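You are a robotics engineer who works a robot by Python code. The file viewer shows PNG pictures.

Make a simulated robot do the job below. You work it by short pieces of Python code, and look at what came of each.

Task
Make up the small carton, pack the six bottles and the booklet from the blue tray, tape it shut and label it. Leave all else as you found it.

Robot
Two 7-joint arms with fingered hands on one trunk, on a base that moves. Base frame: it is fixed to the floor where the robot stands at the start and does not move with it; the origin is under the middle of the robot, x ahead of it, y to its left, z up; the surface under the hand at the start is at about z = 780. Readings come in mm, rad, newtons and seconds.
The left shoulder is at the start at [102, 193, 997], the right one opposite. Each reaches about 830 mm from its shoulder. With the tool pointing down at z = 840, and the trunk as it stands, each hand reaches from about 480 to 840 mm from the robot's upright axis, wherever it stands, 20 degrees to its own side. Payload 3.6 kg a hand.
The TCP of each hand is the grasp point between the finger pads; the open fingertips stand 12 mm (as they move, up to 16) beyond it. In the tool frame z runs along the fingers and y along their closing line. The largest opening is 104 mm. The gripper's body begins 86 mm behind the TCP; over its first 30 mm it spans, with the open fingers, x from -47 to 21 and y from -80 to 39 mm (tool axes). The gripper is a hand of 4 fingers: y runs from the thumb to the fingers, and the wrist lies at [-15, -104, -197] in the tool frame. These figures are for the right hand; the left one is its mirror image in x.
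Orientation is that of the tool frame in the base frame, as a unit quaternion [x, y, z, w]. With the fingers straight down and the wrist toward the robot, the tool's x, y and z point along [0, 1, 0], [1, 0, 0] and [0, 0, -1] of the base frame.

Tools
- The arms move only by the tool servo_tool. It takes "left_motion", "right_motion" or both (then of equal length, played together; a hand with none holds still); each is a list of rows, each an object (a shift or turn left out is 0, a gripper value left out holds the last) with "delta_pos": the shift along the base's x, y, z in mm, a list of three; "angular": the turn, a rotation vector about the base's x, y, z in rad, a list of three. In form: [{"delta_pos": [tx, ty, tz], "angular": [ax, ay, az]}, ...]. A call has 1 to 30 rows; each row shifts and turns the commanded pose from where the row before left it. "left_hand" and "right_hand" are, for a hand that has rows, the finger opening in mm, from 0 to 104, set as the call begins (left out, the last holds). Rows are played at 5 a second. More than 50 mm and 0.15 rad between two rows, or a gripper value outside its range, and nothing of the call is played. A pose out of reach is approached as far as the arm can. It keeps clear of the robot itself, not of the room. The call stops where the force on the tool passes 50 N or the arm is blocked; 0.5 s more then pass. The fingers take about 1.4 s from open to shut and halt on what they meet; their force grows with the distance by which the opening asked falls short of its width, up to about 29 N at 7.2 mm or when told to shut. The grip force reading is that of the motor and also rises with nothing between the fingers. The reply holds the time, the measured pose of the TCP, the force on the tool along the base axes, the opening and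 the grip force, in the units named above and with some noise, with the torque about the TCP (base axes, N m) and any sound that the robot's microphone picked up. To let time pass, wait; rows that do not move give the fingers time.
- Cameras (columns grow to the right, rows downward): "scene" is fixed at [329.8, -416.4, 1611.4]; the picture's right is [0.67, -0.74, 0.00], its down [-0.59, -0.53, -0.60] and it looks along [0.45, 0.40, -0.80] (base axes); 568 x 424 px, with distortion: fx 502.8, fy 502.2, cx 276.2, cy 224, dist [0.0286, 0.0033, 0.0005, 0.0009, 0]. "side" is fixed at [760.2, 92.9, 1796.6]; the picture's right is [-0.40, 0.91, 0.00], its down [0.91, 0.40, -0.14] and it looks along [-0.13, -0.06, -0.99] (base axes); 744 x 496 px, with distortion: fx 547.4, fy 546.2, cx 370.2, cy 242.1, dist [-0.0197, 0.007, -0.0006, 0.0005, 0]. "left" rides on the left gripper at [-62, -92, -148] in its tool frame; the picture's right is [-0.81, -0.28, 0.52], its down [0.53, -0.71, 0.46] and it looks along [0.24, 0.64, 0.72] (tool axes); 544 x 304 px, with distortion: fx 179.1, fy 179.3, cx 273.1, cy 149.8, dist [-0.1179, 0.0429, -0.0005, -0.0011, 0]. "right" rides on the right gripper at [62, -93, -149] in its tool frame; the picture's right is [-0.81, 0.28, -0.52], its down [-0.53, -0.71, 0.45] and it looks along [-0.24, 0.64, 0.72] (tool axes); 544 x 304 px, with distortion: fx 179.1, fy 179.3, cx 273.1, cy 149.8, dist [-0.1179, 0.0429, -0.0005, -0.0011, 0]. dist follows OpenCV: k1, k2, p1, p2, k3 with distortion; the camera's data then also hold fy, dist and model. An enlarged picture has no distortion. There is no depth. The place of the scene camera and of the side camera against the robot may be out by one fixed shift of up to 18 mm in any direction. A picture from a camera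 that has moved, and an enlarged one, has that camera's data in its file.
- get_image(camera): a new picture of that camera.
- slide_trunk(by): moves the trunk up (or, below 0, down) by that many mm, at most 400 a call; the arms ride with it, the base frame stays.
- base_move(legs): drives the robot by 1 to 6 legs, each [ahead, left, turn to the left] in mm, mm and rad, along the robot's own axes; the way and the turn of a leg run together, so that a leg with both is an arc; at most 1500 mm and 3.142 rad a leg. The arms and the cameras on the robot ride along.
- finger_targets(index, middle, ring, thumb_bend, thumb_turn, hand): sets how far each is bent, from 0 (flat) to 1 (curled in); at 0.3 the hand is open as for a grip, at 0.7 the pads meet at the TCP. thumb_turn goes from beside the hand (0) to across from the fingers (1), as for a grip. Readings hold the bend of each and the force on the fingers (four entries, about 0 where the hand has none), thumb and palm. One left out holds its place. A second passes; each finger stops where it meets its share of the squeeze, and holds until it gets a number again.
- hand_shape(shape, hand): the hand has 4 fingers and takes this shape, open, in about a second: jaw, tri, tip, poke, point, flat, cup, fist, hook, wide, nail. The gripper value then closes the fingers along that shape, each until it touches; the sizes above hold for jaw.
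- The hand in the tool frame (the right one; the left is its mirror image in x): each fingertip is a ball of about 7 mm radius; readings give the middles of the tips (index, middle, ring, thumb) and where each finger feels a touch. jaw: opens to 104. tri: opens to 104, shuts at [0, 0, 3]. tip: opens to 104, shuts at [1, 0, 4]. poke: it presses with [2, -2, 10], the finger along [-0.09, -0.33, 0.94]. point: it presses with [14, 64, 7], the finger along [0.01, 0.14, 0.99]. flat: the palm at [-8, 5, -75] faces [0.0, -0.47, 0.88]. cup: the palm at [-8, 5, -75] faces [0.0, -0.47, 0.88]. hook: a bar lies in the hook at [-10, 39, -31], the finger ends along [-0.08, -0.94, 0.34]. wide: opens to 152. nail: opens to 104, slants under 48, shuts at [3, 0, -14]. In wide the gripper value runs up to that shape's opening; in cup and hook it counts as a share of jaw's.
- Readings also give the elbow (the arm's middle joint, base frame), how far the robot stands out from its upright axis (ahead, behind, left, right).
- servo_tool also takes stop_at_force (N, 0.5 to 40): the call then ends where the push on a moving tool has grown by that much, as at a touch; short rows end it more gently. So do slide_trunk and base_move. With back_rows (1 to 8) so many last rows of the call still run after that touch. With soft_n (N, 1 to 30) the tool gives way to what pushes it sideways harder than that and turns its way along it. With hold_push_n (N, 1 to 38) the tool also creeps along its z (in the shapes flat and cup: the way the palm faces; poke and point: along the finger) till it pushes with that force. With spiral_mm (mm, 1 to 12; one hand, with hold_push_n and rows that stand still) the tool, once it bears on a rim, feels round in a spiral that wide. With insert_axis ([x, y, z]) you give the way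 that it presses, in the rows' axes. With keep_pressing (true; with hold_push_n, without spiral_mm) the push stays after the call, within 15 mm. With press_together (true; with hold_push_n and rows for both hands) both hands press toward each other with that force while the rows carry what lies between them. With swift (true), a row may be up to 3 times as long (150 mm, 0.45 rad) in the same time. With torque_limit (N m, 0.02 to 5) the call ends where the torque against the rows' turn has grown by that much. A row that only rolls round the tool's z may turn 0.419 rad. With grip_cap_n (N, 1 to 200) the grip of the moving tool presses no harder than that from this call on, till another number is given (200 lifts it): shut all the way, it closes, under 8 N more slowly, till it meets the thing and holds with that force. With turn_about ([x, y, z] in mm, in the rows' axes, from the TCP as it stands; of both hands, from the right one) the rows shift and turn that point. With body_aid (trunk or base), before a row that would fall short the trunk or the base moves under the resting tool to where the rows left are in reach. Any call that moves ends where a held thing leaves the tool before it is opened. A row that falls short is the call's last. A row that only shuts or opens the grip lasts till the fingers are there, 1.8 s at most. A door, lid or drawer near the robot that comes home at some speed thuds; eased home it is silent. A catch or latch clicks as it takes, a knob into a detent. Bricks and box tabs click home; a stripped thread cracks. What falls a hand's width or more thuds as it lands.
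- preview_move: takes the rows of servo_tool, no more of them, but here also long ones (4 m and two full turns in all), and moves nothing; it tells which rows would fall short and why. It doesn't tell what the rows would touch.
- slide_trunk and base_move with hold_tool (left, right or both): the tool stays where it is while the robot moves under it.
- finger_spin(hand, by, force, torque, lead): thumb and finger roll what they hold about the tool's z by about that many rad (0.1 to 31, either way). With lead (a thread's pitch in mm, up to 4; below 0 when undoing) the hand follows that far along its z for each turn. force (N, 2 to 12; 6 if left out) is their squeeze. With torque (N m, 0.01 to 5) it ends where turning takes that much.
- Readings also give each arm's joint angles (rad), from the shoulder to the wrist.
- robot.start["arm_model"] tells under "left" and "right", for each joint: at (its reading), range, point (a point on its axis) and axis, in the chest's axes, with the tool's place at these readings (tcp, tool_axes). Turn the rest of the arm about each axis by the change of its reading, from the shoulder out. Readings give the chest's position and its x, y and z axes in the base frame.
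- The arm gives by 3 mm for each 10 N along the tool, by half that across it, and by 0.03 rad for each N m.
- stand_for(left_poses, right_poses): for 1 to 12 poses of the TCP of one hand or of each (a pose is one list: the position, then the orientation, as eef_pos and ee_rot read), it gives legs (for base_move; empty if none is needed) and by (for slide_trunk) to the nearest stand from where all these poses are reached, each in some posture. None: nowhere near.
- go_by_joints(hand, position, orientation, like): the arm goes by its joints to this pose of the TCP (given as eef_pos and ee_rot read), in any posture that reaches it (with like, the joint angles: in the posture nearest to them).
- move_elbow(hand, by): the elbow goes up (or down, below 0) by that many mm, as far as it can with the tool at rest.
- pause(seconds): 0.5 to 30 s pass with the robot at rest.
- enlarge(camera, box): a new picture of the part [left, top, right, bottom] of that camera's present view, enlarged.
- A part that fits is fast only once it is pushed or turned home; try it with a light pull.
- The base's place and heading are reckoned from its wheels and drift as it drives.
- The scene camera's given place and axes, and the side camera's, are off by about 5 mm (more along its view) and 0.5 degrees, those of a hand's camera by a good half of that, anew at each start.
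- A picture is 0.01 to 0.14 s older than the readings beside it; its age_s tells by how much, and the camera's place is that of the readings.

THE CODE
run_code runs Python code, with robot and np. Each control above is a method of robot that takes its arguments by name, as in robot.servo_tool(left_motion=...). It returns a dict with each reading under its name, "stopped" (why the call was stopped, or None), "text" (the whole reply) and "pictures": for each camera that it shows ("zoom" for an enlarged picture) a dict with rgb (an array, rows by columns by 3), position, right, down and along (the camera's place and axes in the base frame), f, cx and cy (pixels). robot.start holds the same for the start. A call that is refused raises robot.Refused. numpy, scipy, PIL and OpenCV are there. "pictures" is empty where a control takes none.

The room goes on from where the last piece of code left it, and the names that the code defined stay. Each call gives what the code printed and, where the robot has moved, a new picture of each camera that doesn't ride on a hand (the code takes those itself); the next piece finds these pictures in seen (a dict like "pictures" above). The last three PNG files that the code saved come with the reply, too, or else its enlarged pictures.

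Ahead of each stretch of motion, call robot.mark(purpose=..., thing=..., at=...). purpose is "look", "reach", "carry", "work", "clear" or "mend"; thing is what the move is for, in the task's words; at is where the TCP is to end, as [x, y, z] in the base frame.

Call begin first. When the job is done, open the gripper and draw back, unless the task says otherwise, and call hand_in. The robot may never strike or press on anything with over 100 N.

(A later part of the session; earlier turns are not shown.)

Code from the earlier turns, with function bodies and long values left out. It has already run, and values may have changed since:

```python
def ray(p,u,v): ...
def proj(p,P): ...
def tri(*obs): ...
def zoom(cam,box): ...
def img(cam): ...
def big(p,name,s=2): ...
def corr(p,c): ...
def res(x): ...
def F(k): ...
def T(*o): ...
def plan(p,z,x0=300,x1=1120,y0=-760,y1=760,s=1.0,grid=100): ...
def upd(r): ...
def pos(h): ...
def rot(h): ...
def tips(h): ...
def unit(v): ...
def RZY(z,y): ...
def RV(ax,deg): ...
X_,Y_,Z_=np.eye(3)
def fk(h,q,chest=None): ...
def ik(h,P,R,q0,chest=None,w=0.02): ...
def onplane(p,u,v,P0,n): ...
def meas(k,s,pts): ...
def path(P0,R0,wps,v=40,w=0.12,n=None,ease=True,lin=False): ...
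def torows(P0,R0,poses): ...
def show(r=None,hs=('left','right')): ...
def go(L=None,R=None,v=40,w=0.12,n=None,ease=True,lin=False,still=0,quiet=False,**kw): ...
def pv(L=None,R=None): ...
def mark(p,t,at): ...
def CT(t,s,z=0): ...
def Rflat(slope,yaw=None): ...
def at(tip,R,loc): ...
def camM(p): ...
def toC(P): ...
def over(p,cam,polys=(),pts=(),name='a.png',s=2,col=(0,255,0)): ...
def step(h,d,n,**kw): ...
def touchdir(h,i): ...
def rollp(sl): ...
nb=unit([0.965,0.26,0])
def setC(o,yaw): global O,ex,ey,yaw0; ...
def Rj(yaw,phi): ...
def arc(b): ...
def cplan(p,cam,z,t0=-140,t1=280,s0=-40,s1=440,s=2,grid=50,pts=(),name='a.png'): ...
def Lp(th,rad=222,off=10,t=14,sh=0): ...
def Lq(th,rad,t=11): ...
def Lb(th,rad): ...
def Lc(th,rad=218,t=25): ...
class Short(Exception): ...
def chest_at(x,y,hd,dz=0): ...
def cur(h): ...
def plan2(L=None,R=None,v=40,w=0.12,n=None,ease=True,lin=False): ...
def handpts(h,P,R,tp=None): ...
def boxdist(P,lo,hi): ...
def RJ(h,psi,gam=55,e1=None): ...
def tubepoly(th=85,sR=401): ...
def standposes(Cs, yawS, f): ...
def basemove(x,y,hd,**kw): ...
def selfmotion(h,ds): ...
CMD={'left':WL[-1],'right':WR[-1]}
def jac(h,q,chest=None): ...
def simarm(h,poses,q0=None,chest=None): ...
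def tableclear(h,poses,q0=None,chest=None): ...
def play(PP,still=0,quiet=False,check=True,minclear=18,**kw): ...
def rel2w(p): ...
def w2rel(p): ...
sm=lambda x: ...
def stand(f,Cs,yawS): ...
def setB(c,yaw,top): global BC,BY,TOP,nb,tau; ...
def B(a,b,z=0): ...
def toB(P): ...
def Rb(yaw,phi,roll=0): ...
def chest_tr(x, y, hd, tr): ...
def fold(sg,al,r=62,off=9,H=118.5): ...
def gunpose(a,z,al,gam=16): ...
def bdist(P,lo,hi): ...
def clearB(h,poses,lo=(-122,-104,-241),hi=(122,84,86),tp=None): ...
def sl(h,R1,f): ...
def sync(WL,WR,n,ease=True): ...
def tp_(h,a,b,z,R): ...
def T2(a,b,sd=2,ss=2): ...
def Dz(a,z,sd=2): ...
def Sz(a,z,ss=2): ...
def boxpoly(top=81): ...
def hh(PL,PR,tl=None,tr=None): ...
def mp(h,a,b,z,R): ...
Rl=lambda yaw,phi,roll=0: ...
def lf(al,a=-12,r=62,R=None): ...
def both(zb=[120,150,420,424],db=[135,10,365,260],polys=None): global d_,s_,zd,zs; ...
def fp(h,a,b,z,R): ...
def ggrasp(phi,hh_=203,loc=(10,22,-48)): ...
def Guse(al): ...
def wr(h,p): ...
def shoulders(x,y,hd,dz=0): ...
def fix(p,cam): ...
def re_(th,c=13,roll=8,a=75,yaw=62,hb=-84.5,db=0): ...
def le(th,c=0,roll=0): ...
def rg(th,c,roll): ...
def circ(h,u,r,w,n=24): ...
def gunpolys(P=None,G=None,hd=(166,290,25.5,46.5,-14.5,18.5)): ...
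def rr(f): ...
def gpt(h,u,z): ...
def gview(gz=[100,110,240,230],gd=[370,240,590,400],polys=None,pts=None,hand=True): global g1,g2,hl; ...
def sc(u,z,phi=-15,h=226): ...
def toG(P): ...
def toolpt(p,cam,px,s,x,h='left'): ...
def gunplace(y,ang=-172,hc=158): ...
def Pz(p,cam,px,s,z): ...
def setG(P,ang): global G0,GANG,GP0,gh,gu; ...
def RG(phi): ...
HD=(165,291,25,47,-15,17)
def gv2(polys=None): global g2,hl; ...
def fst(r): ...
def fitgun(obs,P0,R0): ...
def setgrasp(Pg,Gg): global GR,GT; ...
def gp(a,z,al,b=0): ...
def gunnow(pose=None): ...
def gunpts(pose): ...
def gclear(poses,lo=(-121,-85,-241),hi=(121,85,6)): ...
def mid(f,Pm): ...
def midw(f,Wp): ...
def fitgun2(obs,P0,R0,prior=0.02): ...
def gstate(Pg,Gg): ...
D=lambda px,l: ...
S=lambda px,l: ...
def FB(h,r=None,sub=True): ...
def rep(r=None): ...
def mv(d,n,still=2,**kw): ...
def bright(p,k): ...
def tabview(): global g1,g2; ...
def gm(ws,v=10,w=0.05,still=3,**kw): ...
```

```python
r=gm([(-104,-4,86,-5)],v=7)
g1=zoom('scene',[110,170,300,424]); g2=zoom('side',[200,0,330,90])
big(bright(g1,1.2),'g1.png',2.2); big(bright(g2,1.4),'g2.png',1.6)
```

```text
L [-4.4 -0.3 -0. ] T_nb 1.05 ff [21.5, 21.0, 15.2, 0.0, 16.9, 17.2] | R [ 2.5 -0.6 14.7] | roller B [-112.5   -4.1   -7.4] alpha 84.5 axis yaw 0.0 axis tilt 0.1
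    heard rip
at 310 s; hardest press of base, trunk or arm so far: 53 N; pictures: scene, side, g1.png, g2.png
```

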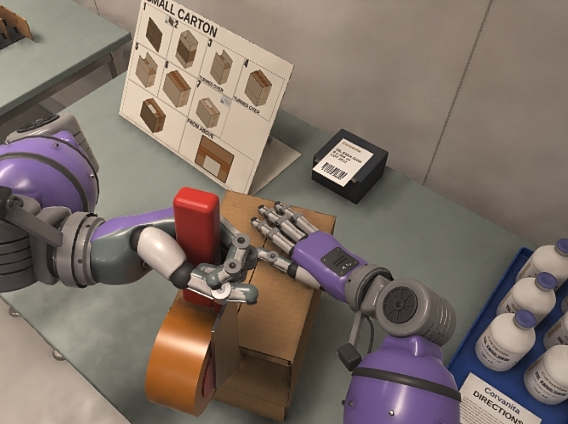

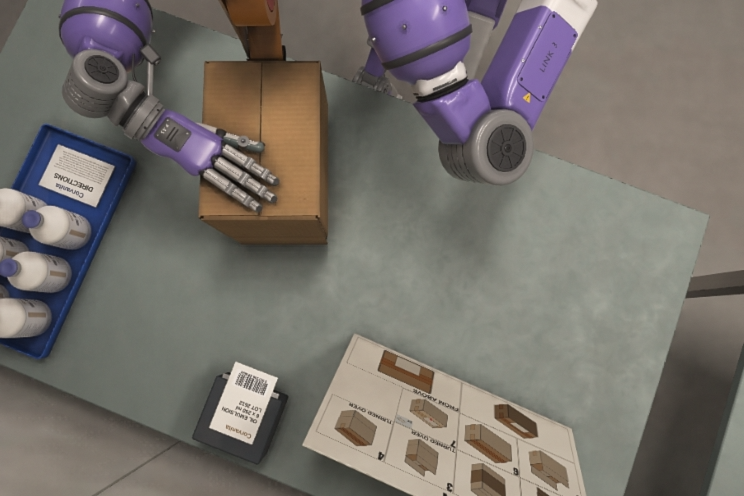

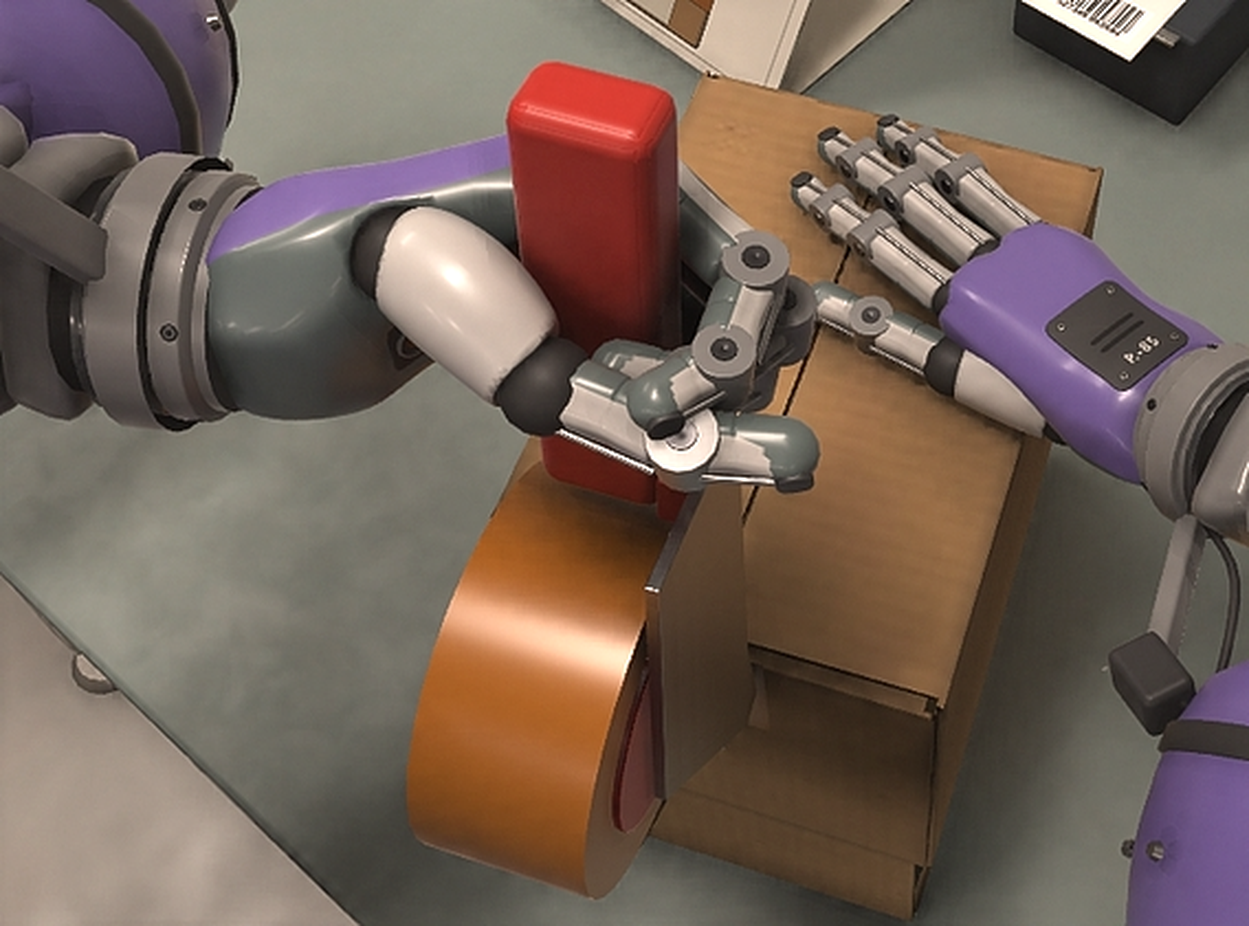

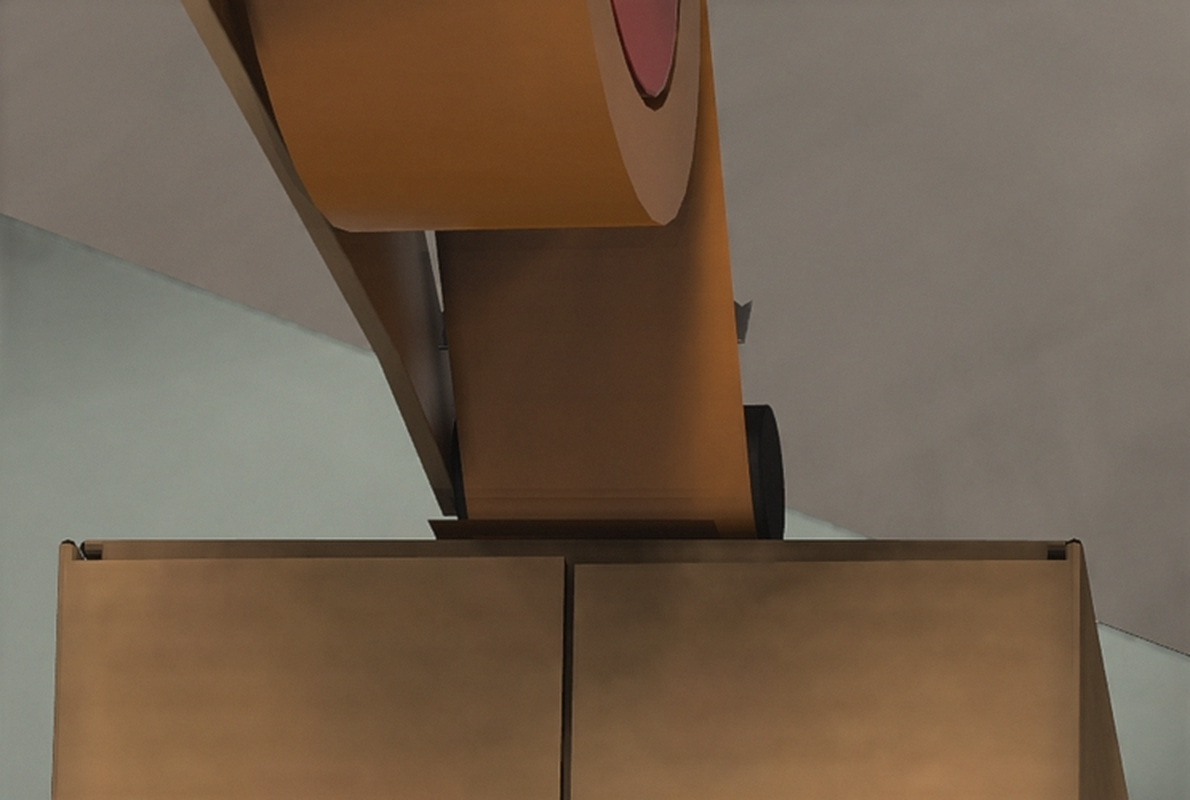

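```python
def Pw(p,cam,px,s,P0,n):
    o,d=ray(fix(p,cam),(px[0]+.5)/s-.5,(px[1]+.5)/s-.5); return o+d*((P0-o)@n)/(d@n)
print('tape lower right corner',toB(Pw(g1,'scene',(769,725),2.2,B(-118.5,0),tau)).round(1))
mark('work','tape: along the bottom seam',gp(118,12,45)[0])
r=gm([(-107,1,85,-5),(-112,4,84,-5),(-113,6.5,82,-5),(-107,8,80,-5),(-92,8,78,-5)],v=5,w=0.03)
def tv(zb=[130,170,330,424],db=[190,0,350,130],k=1.3):
    global g1,g2
    g1=zoom('scene',zb); g2=zoom('side',db); big(bright(g1,1.2),'g1.png',1.8); big(bright(g2,k),'g2.png',1.5)
tv()
```

```text
tape lower right corner [-118.5  -28.8  -49.7]
L [-4.4  0.2  5.4] T_nb 0.95 ff [22.7, 22.6, 16.6, 0.0, 16.6, 18.0] | R [ 2.1 -0.9 14.2] | roller B [-101.9   -3.     7.6] alpha 76.3 axis yaw 0.3 axis tilt -0.2
    heard rip
at 313 s; hardest press of base, trunk or arm so far: 53 N; pictures: scene, side, g1.png, g2.png
```

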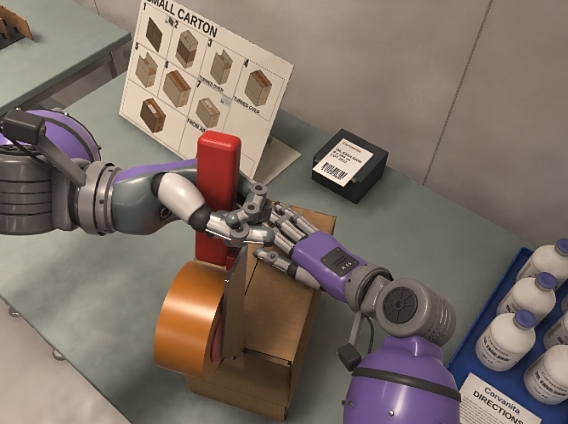

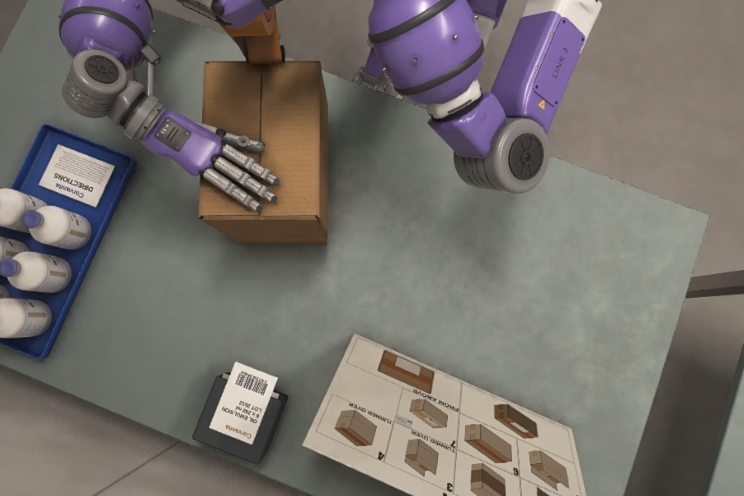

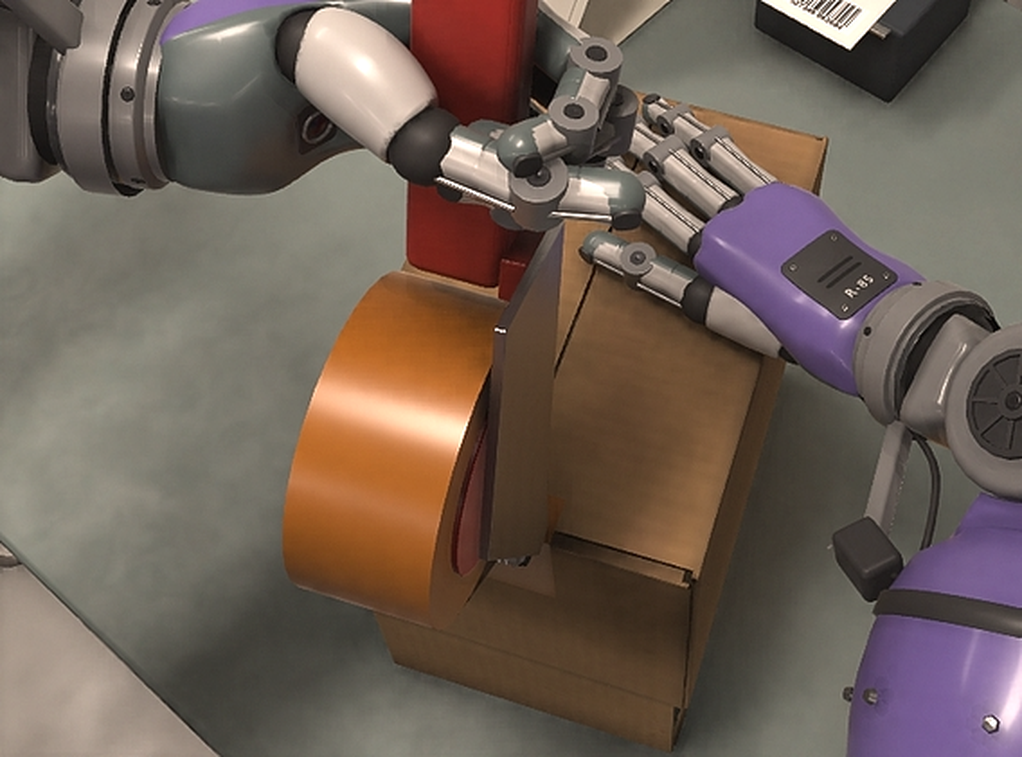

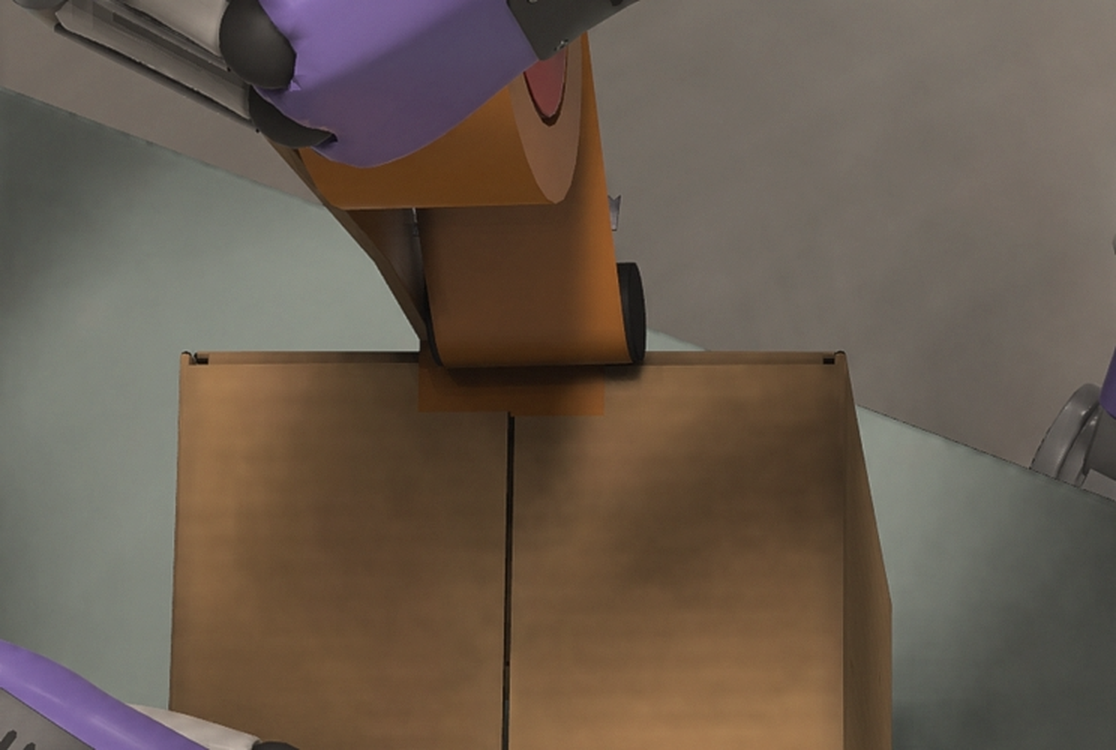

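```python
r=gm([(-88,11,77,-5),(-75,11,75,-5),(-58,10,73,-5)],v=7,w=0.03); tv(db=[190,0,350,160])
```

```text
L [-0.6 -0.1 10.6] T_nb 0.27 ff [17.6, 18.4, 14.4, 0.0, 16.3, 14.8] | R [ 1.4 -1.3 14.4] | roller B [-58.8  -2.2  12.8] alpha 73.1 axis yaw 0.3 axis tilt -0.3
    heard rip
at 316 s; hardest press of base, trunk or arm so far: 53 N; pictures: scene, side, g1.png, g2.png
```

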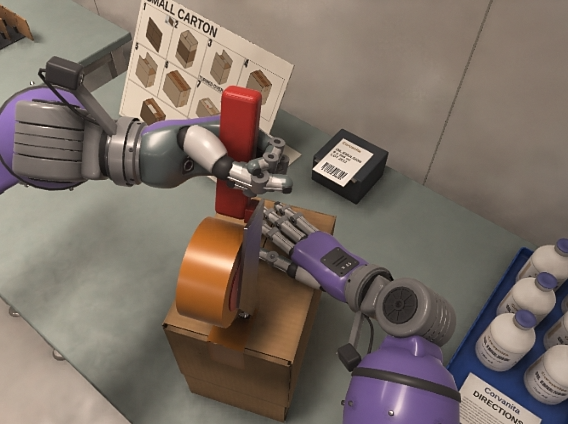

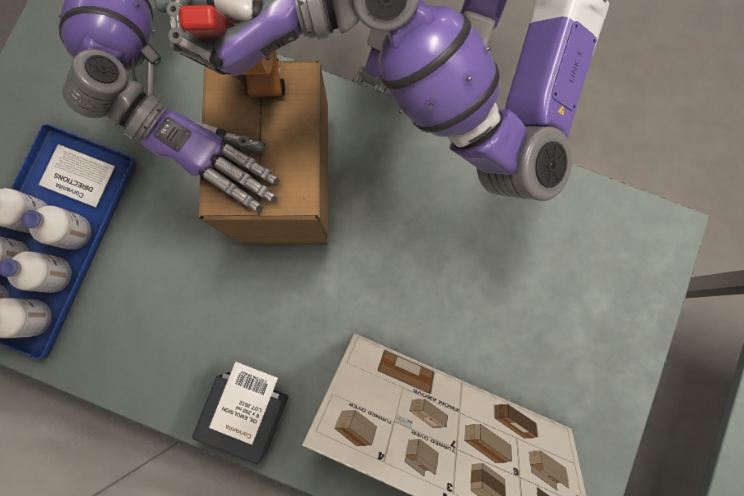

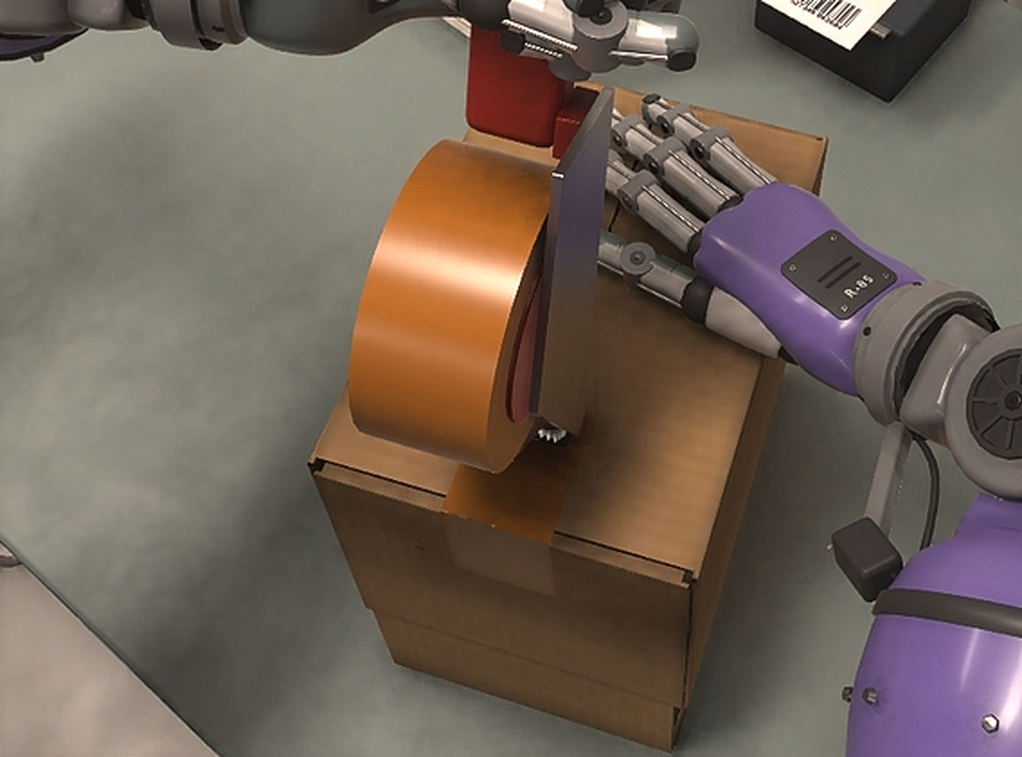

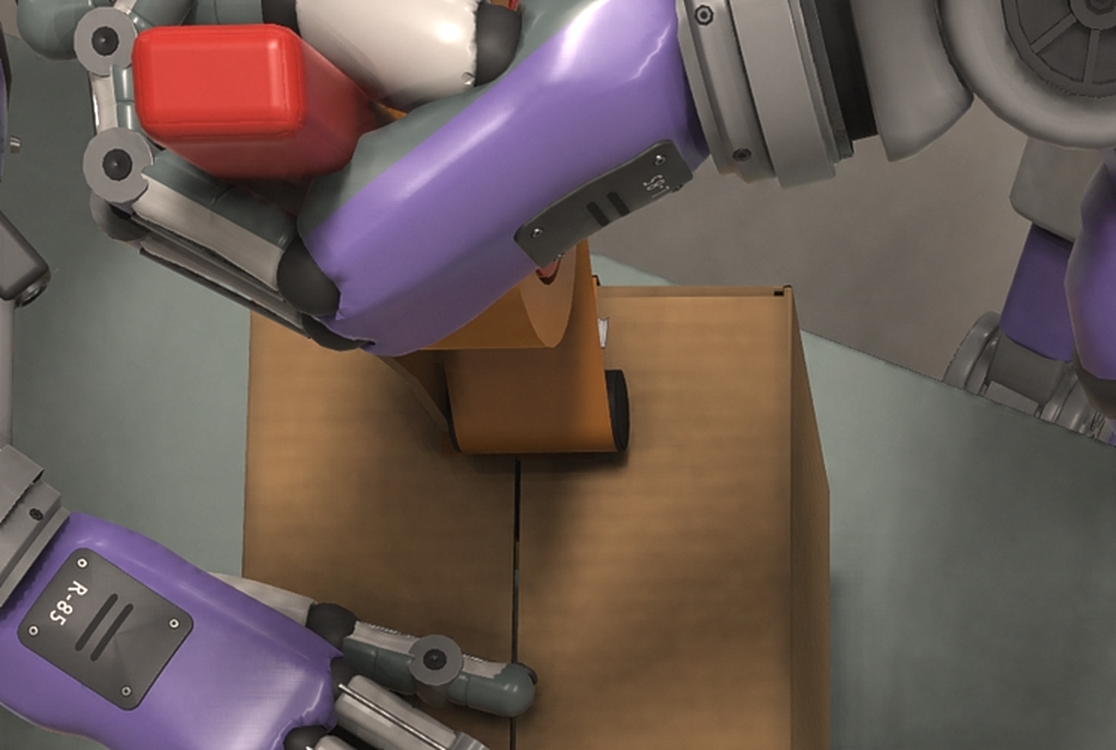

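```python
def gp(a,z,al,b=0,yaw=0):
    R=RV(Z_,yaw)*Guse(al)*GR.inv(); return (B(a,b,z)-R.apply(GT),R)
r=gm([(-45,11,72,-6,-3),(-11,11,71,-9,-3)],v=10,still=1)
PR,RR=CMD['right']; print(toB(PR),toB(pos('right')))
d=-15*tau-67*nb
mark('work','carton: steady it from the right flap, clear of the tape gun',PR+d)
W=[(PR+14*Z_,RR),(PR+0.2*d+24*Z_,RR),(PR+0.8*d+24*Z_,RR),(PR+d+14*Z_,RR),(PR+d+1*Z_,RR)]
r=go(R=W,v=14,still=3); rep(r); print([toB(t).round(1) for t in tips('right')])
tv(db=[170,20,370,230])
```

```text
L [-1.7  1.   7.3] T_nb 0.14 ff [16.8, 17.7, 13.7, 0.0, 16.1, 14.0] | R [ 0.9  0.1 15.4] | roller B [-10.8  -5.3  11.3] alpha 71.2 axis yaw -2.7 axis tilt -0.4
    heard rip
[ 36.8 -52.5 -61.3] [ 37.2 -52.7 -50.6]
t 320.7 stopped: None
r pos [ 655.9 -260.3  966.3] F [-0.4  0.5 11.6] T [0.74, -0.04, 0.05] gap 95.9 grip 0.1 ff [3.5, 3.4, 1.5, 0.1, 3.7, 0.1]
   left_mean force [0.19, -0.63, 4.01]
   left_touch [[-8.3, 20.9, -51.0], [8.1, -4.8, -43.3], [25.2, -1.7, -45.4], [-5.2, -13.0, -70.4]]
   right_mean force [0.04, 0.53, 10.76]
   right_touch [[11.3, 94.5, -22.5], [-11.0, 106.0, -17.1], [-32.8, 95.8, -21.8], [39.5, 52.9, -41.7]]
   heard rip
   right off by [ 1.1 -0.3  5.6] 1.3 deg
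L [-0.1 -0.7  8.2] T_nb 0.07 ff [15.7, 17.5, 14.4, 0.1, 16.1, 14.0] | R [ 0.3  0.5 10.8] | roller B [-10.2  -6.7  11.4] alpha 71.3 axis yaw -2.7 axis tilt -0.1
    heard rip
[array([ 54.1, -47.4,  11.3]), array([ 80.3, -50.6,   9.9]), array([ 91.8, -71.3,  10.2]), array([  6.5, -71.5,  12.1])]
at 321 s; hardest press of base, trunk or arm so far: 53 N; pictures: scene, side, g1.png, g2.png
```

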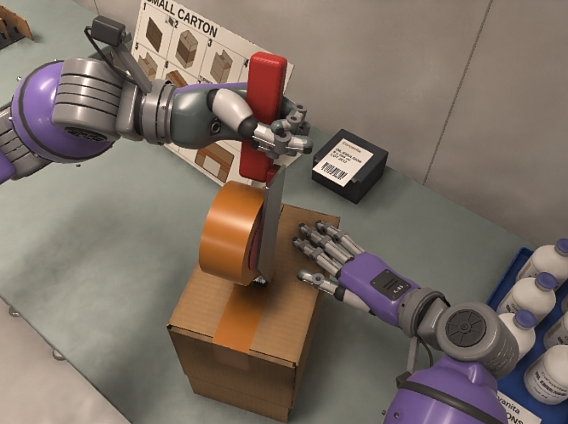

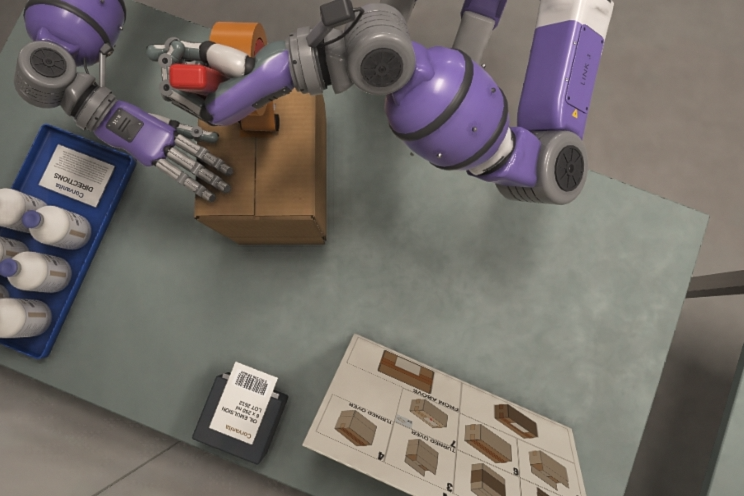

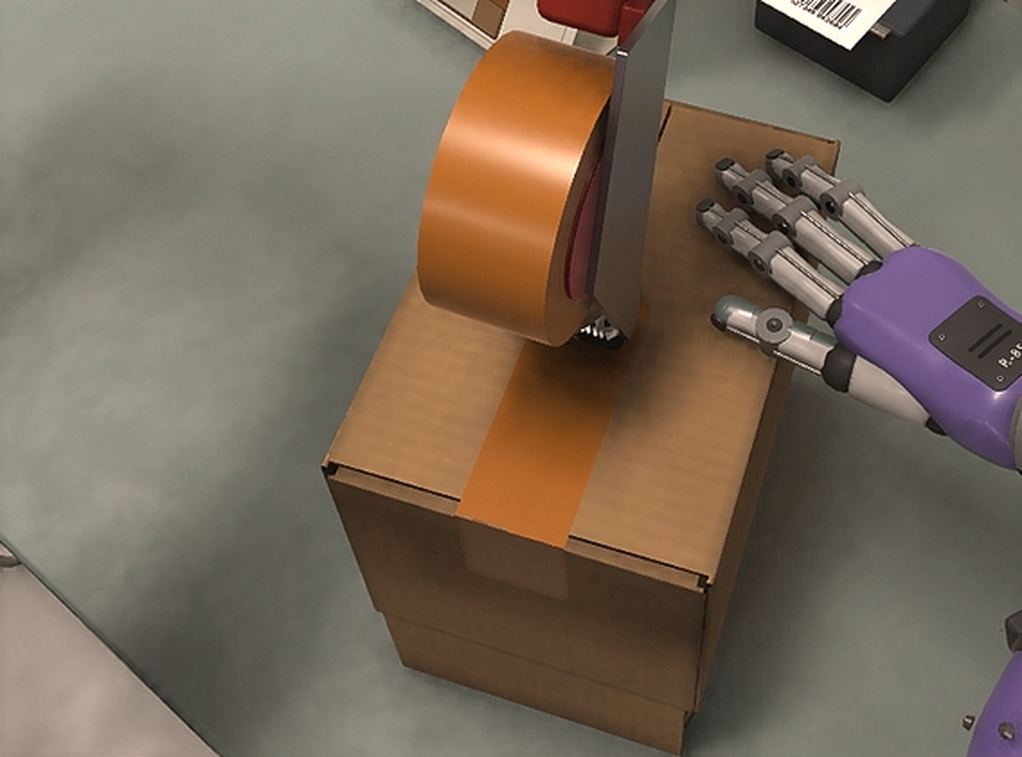

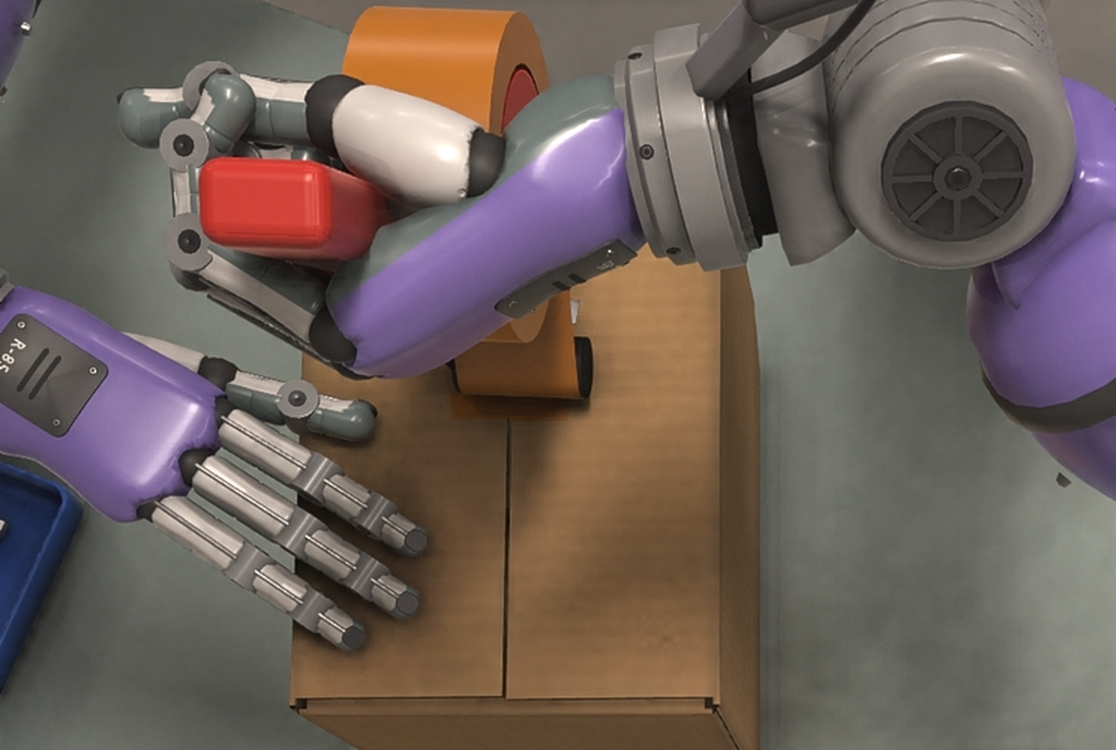

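```python
d_=fix(g2,'side')
print('roller left end',toB(Pz(g2,'side',(585,367),1.5,1038.5)).round(1),'seam far',toB(Pz(g2,'side',(506,696),1.5,1025.5)).round(1),'seam mid',toB(Pz(g2,'side',(509,425),1.5,1025.5)).round(1),'far wall top',toB(Pz(g2,'side',(506,712),1.5,1022)).round(1))
for al in(32,28,24,20):
    p=path(*cur('left'),[gp(100,11,60,-9),gp(122,0,al,-9),gp(122,-45,al,-9)],20,0.1,lin=True)
    print(al,robot.preview_move(left_motion=torows(*cur('left'),p))['text'][:150].replace('\n',' '))
```

```text
roller left end [-16.1  22.6  17.5] seam far [114.8  -8.    4.5] seam mid [ 3.5 -9.8  4.5] far wall top [120.6  -8.6   1. ]
32 every row is in reach left fingertips at the last pose, as now bent (base frame): [[868.0, -72.0, 1162.0], [857.0, -59.0, 1142.0], [843.0, -59.0, 1134
28 every row is in reach left fingertips at the last pose, as now bent (base frame): [[880.0, -67.0, 1150.0], [867.0, -55.0, 1130.0], [853.0, -55.0, 1123
24 every row is in reach left fingertips at the last pose, as now bent (base frame): [[891.0, -61.0, 1137.0], [878.0, -50.0, 1118.0], [863.0, -50.0, 1112
20 left hand would fall short: row 19 (row 19: the arm is stretched; short by 9.0 mm and 0.0 rad; the last pose is in reach with the trunk moved by -50.0
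at 321 s; hardest press of base, trunk or arm so far: 53 N; pictures: scene, side
```

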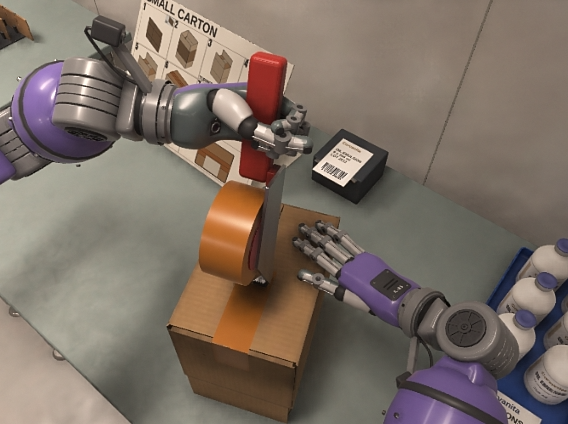

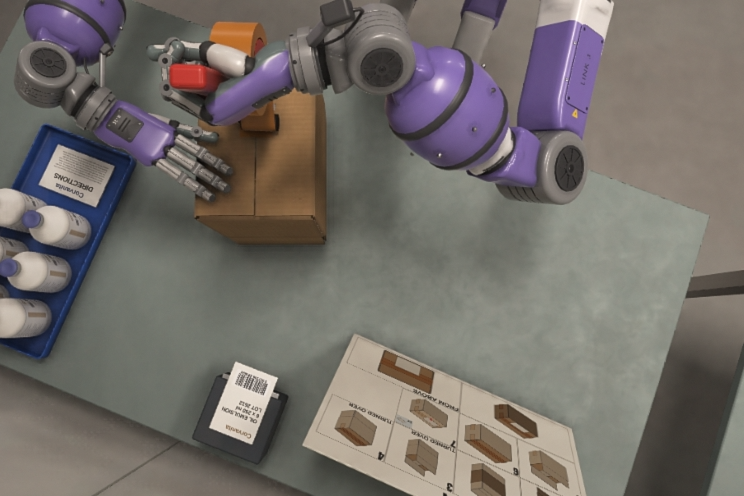

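```python
mark('work','tape: along the bottom seam',gp(112,9,64,-8)[0])
r=gm([(15,10.5,70,-9,-0.5),(112,9,64,-8,0.5)],v=12,still=2)
tv([160,120,360,330],[170,120,370,290])
```

```text
L [0.1 0.5 6.8] T_nb 0.25 ff [17.3, 18.3, 13.8, 0.1, 15.7, 14.0] | R [ 0.4 -0.8 13. ] | roller B [110.7  -4.3  11.6] alpha 63.9 axis yaw 0.7 axis tilt -0.4
    heard rip, rip
at 324 s; hardest press of base, trunk or arm so far: 53 N; pictures: scene, side, g1.png, g2.png
```

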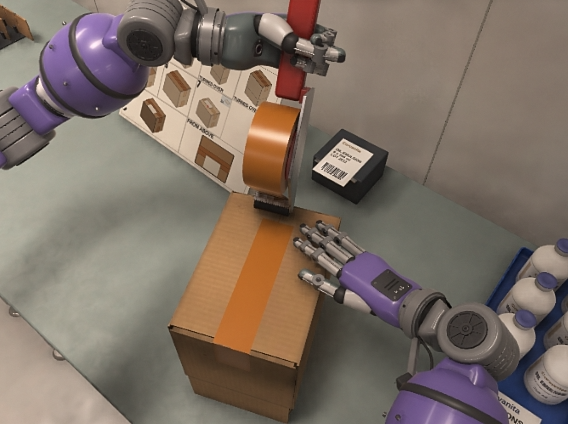

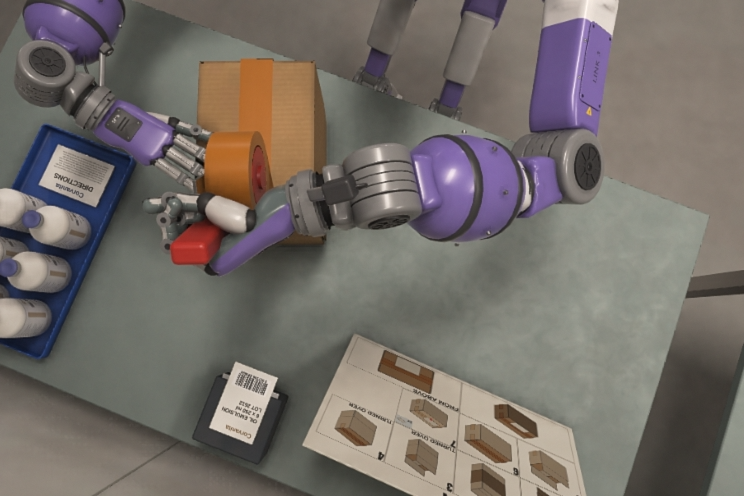

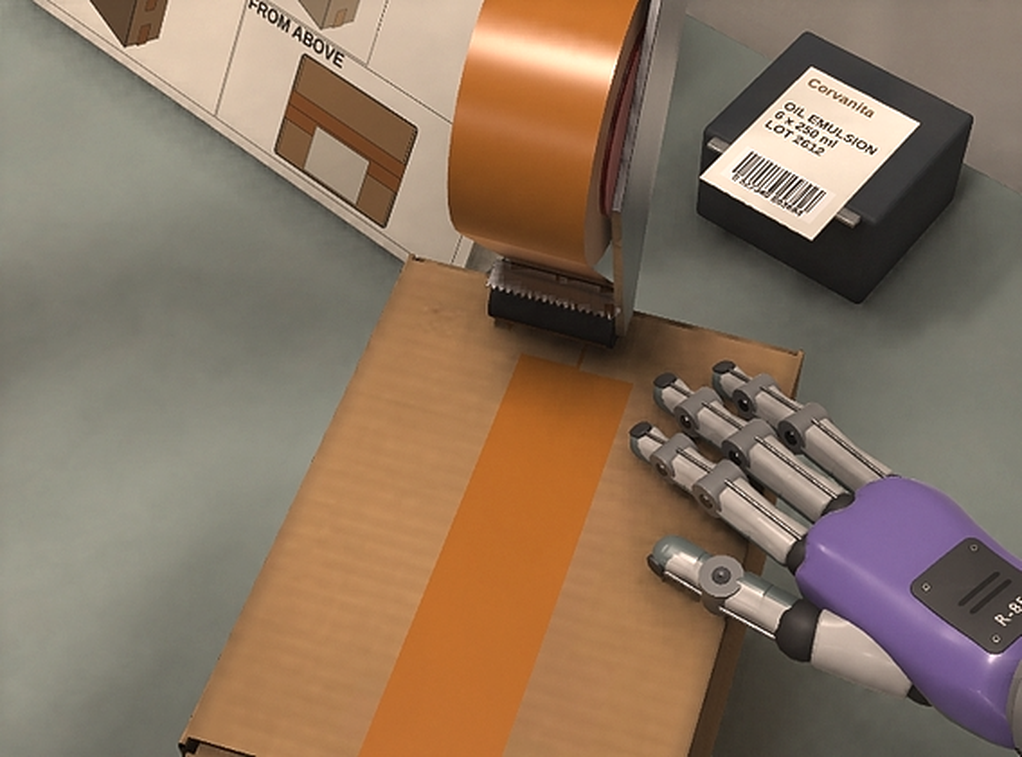

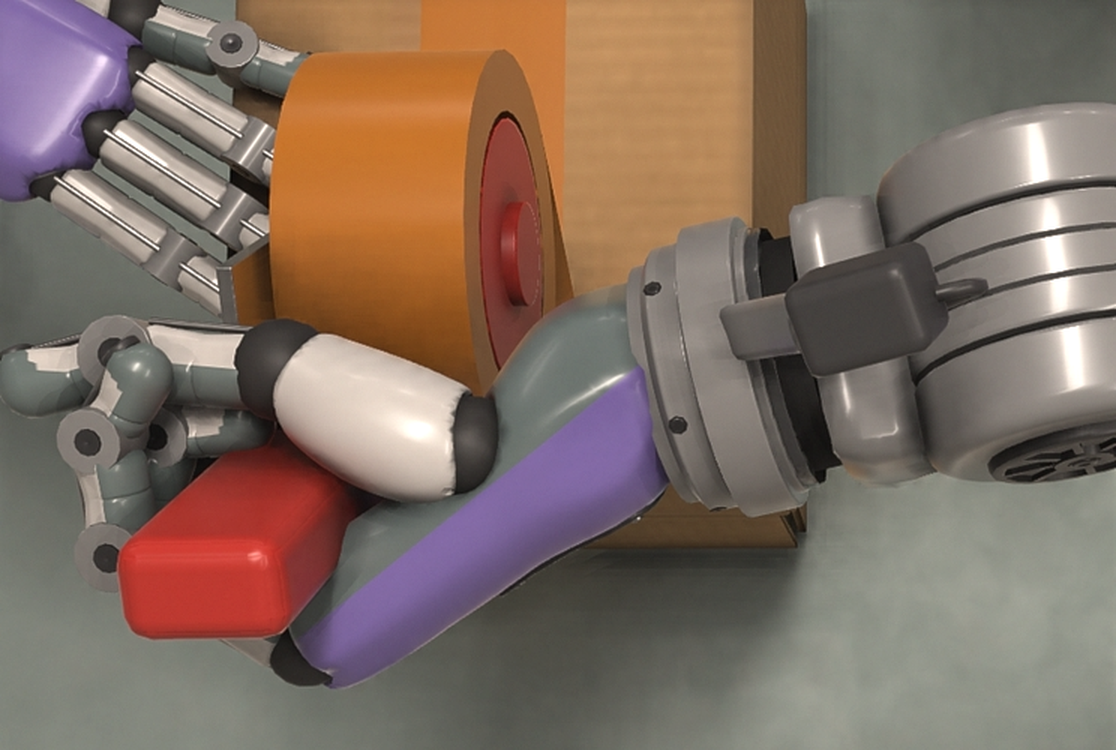

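```python
for n,px,z in[('tape end L',(521,355),1025.5),('tape end R',(633,383),1025.5),('seam at roller',(586,348),1025.5),('FL',(410,258),1025),('FR',(803,353),1025)]: print(n,toB(Pz(g1,'scene',px,1.8,z)).round(1))
g1=zoom('scene',[230,180,320,250]); big(bright(g1,1.7),'g1.png',2)
pl=gunpolys(*gunnow(),HD)[:5]; over(bright(g1,1.7),'scene',pl,name='g1o.png',s=2)
```

```text
tape end L [82.6 12.7  4.5]
tape end R [ 82.8 -34.4   4.5]
seam at roller [ 94.  -11.2   4.5]
FL [117.8  73.9   4. ]
FR [118.7 -95.6   4. ]
at 324 s; hardest press of base, trunk or arm so far: 53 N; pictures: g1.png, g1o.png
```

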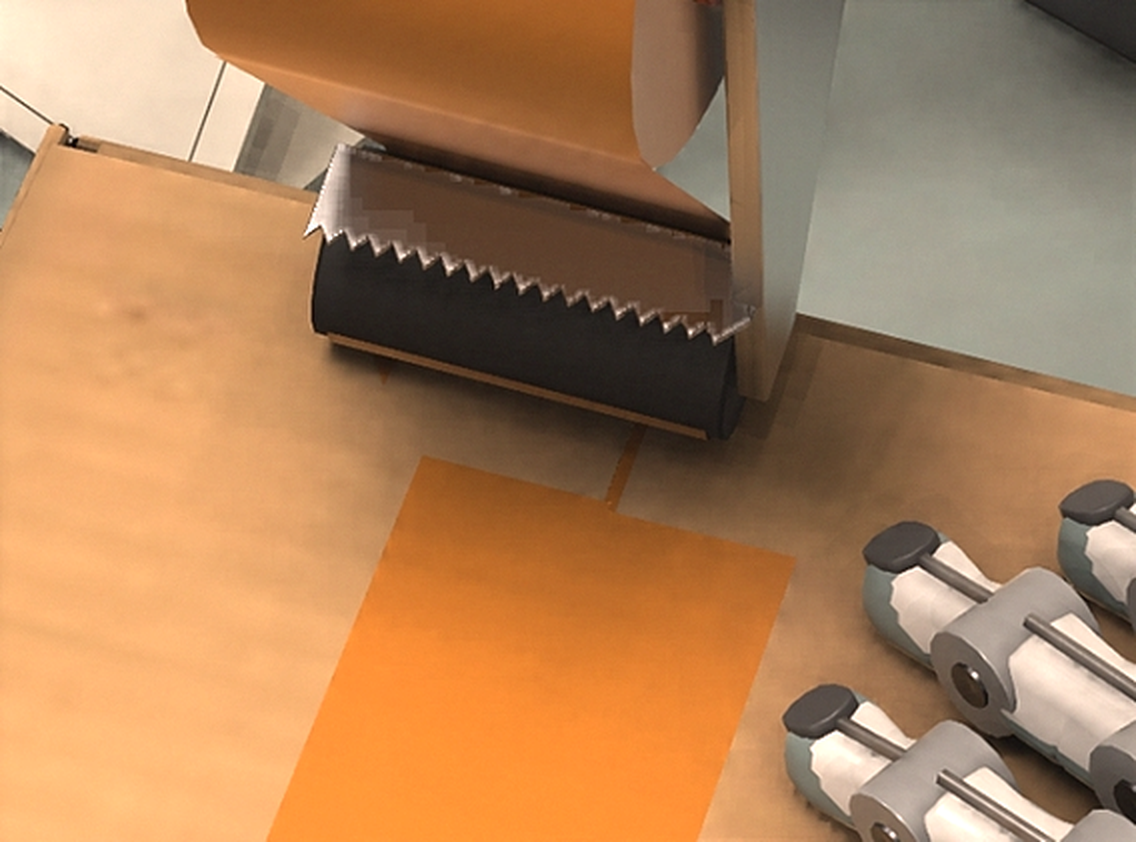

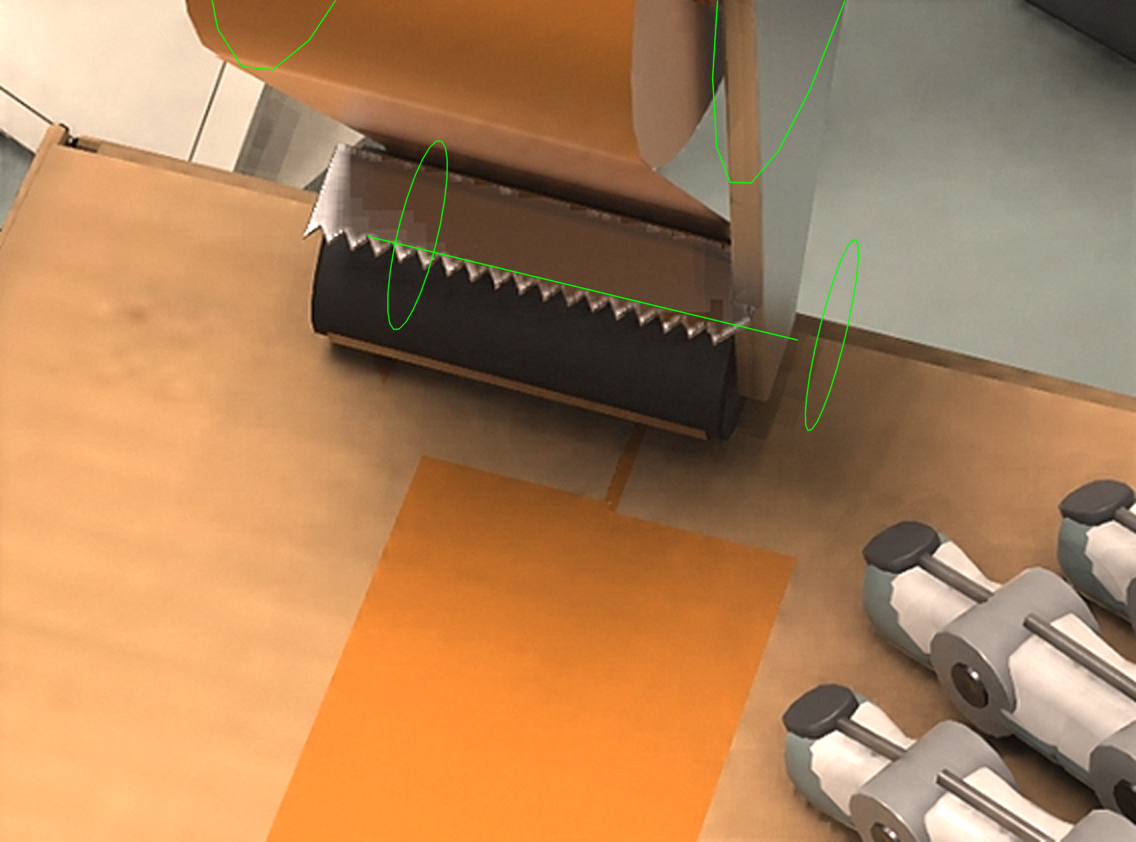

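```python
mark('mend','tape: roll the last stretch again, centred on the seam',gp(112,9,64,-18)[0])
r=gm([(110,18,64,-8,0.5),(98,20,65,-13,0),(84,19,66,-18,0),(82,9.5,66,-18,0),(114,9,64,-18,0)],v=6,still=2)
g1=zoom('scene',[230,180,330,260]); big(bright(g1,1.6),'g1.png',2)
```

```text
L [-0.5 -0.3  6.6] T_nb 0.38 ff [18.2, 19.2, 14.3, 0.0, 15.8, 13.9] | R [ 0.2 -0.6 14. ] | roller B [111.2 -14.   11.3] alpha 63.5 axis yaw -0.2 axis tilt -0.4
    heard rip, rip
at 329 s; hardest press of base, trunk or arm so far: 53 N; pictures: scene, side, g1.png
```

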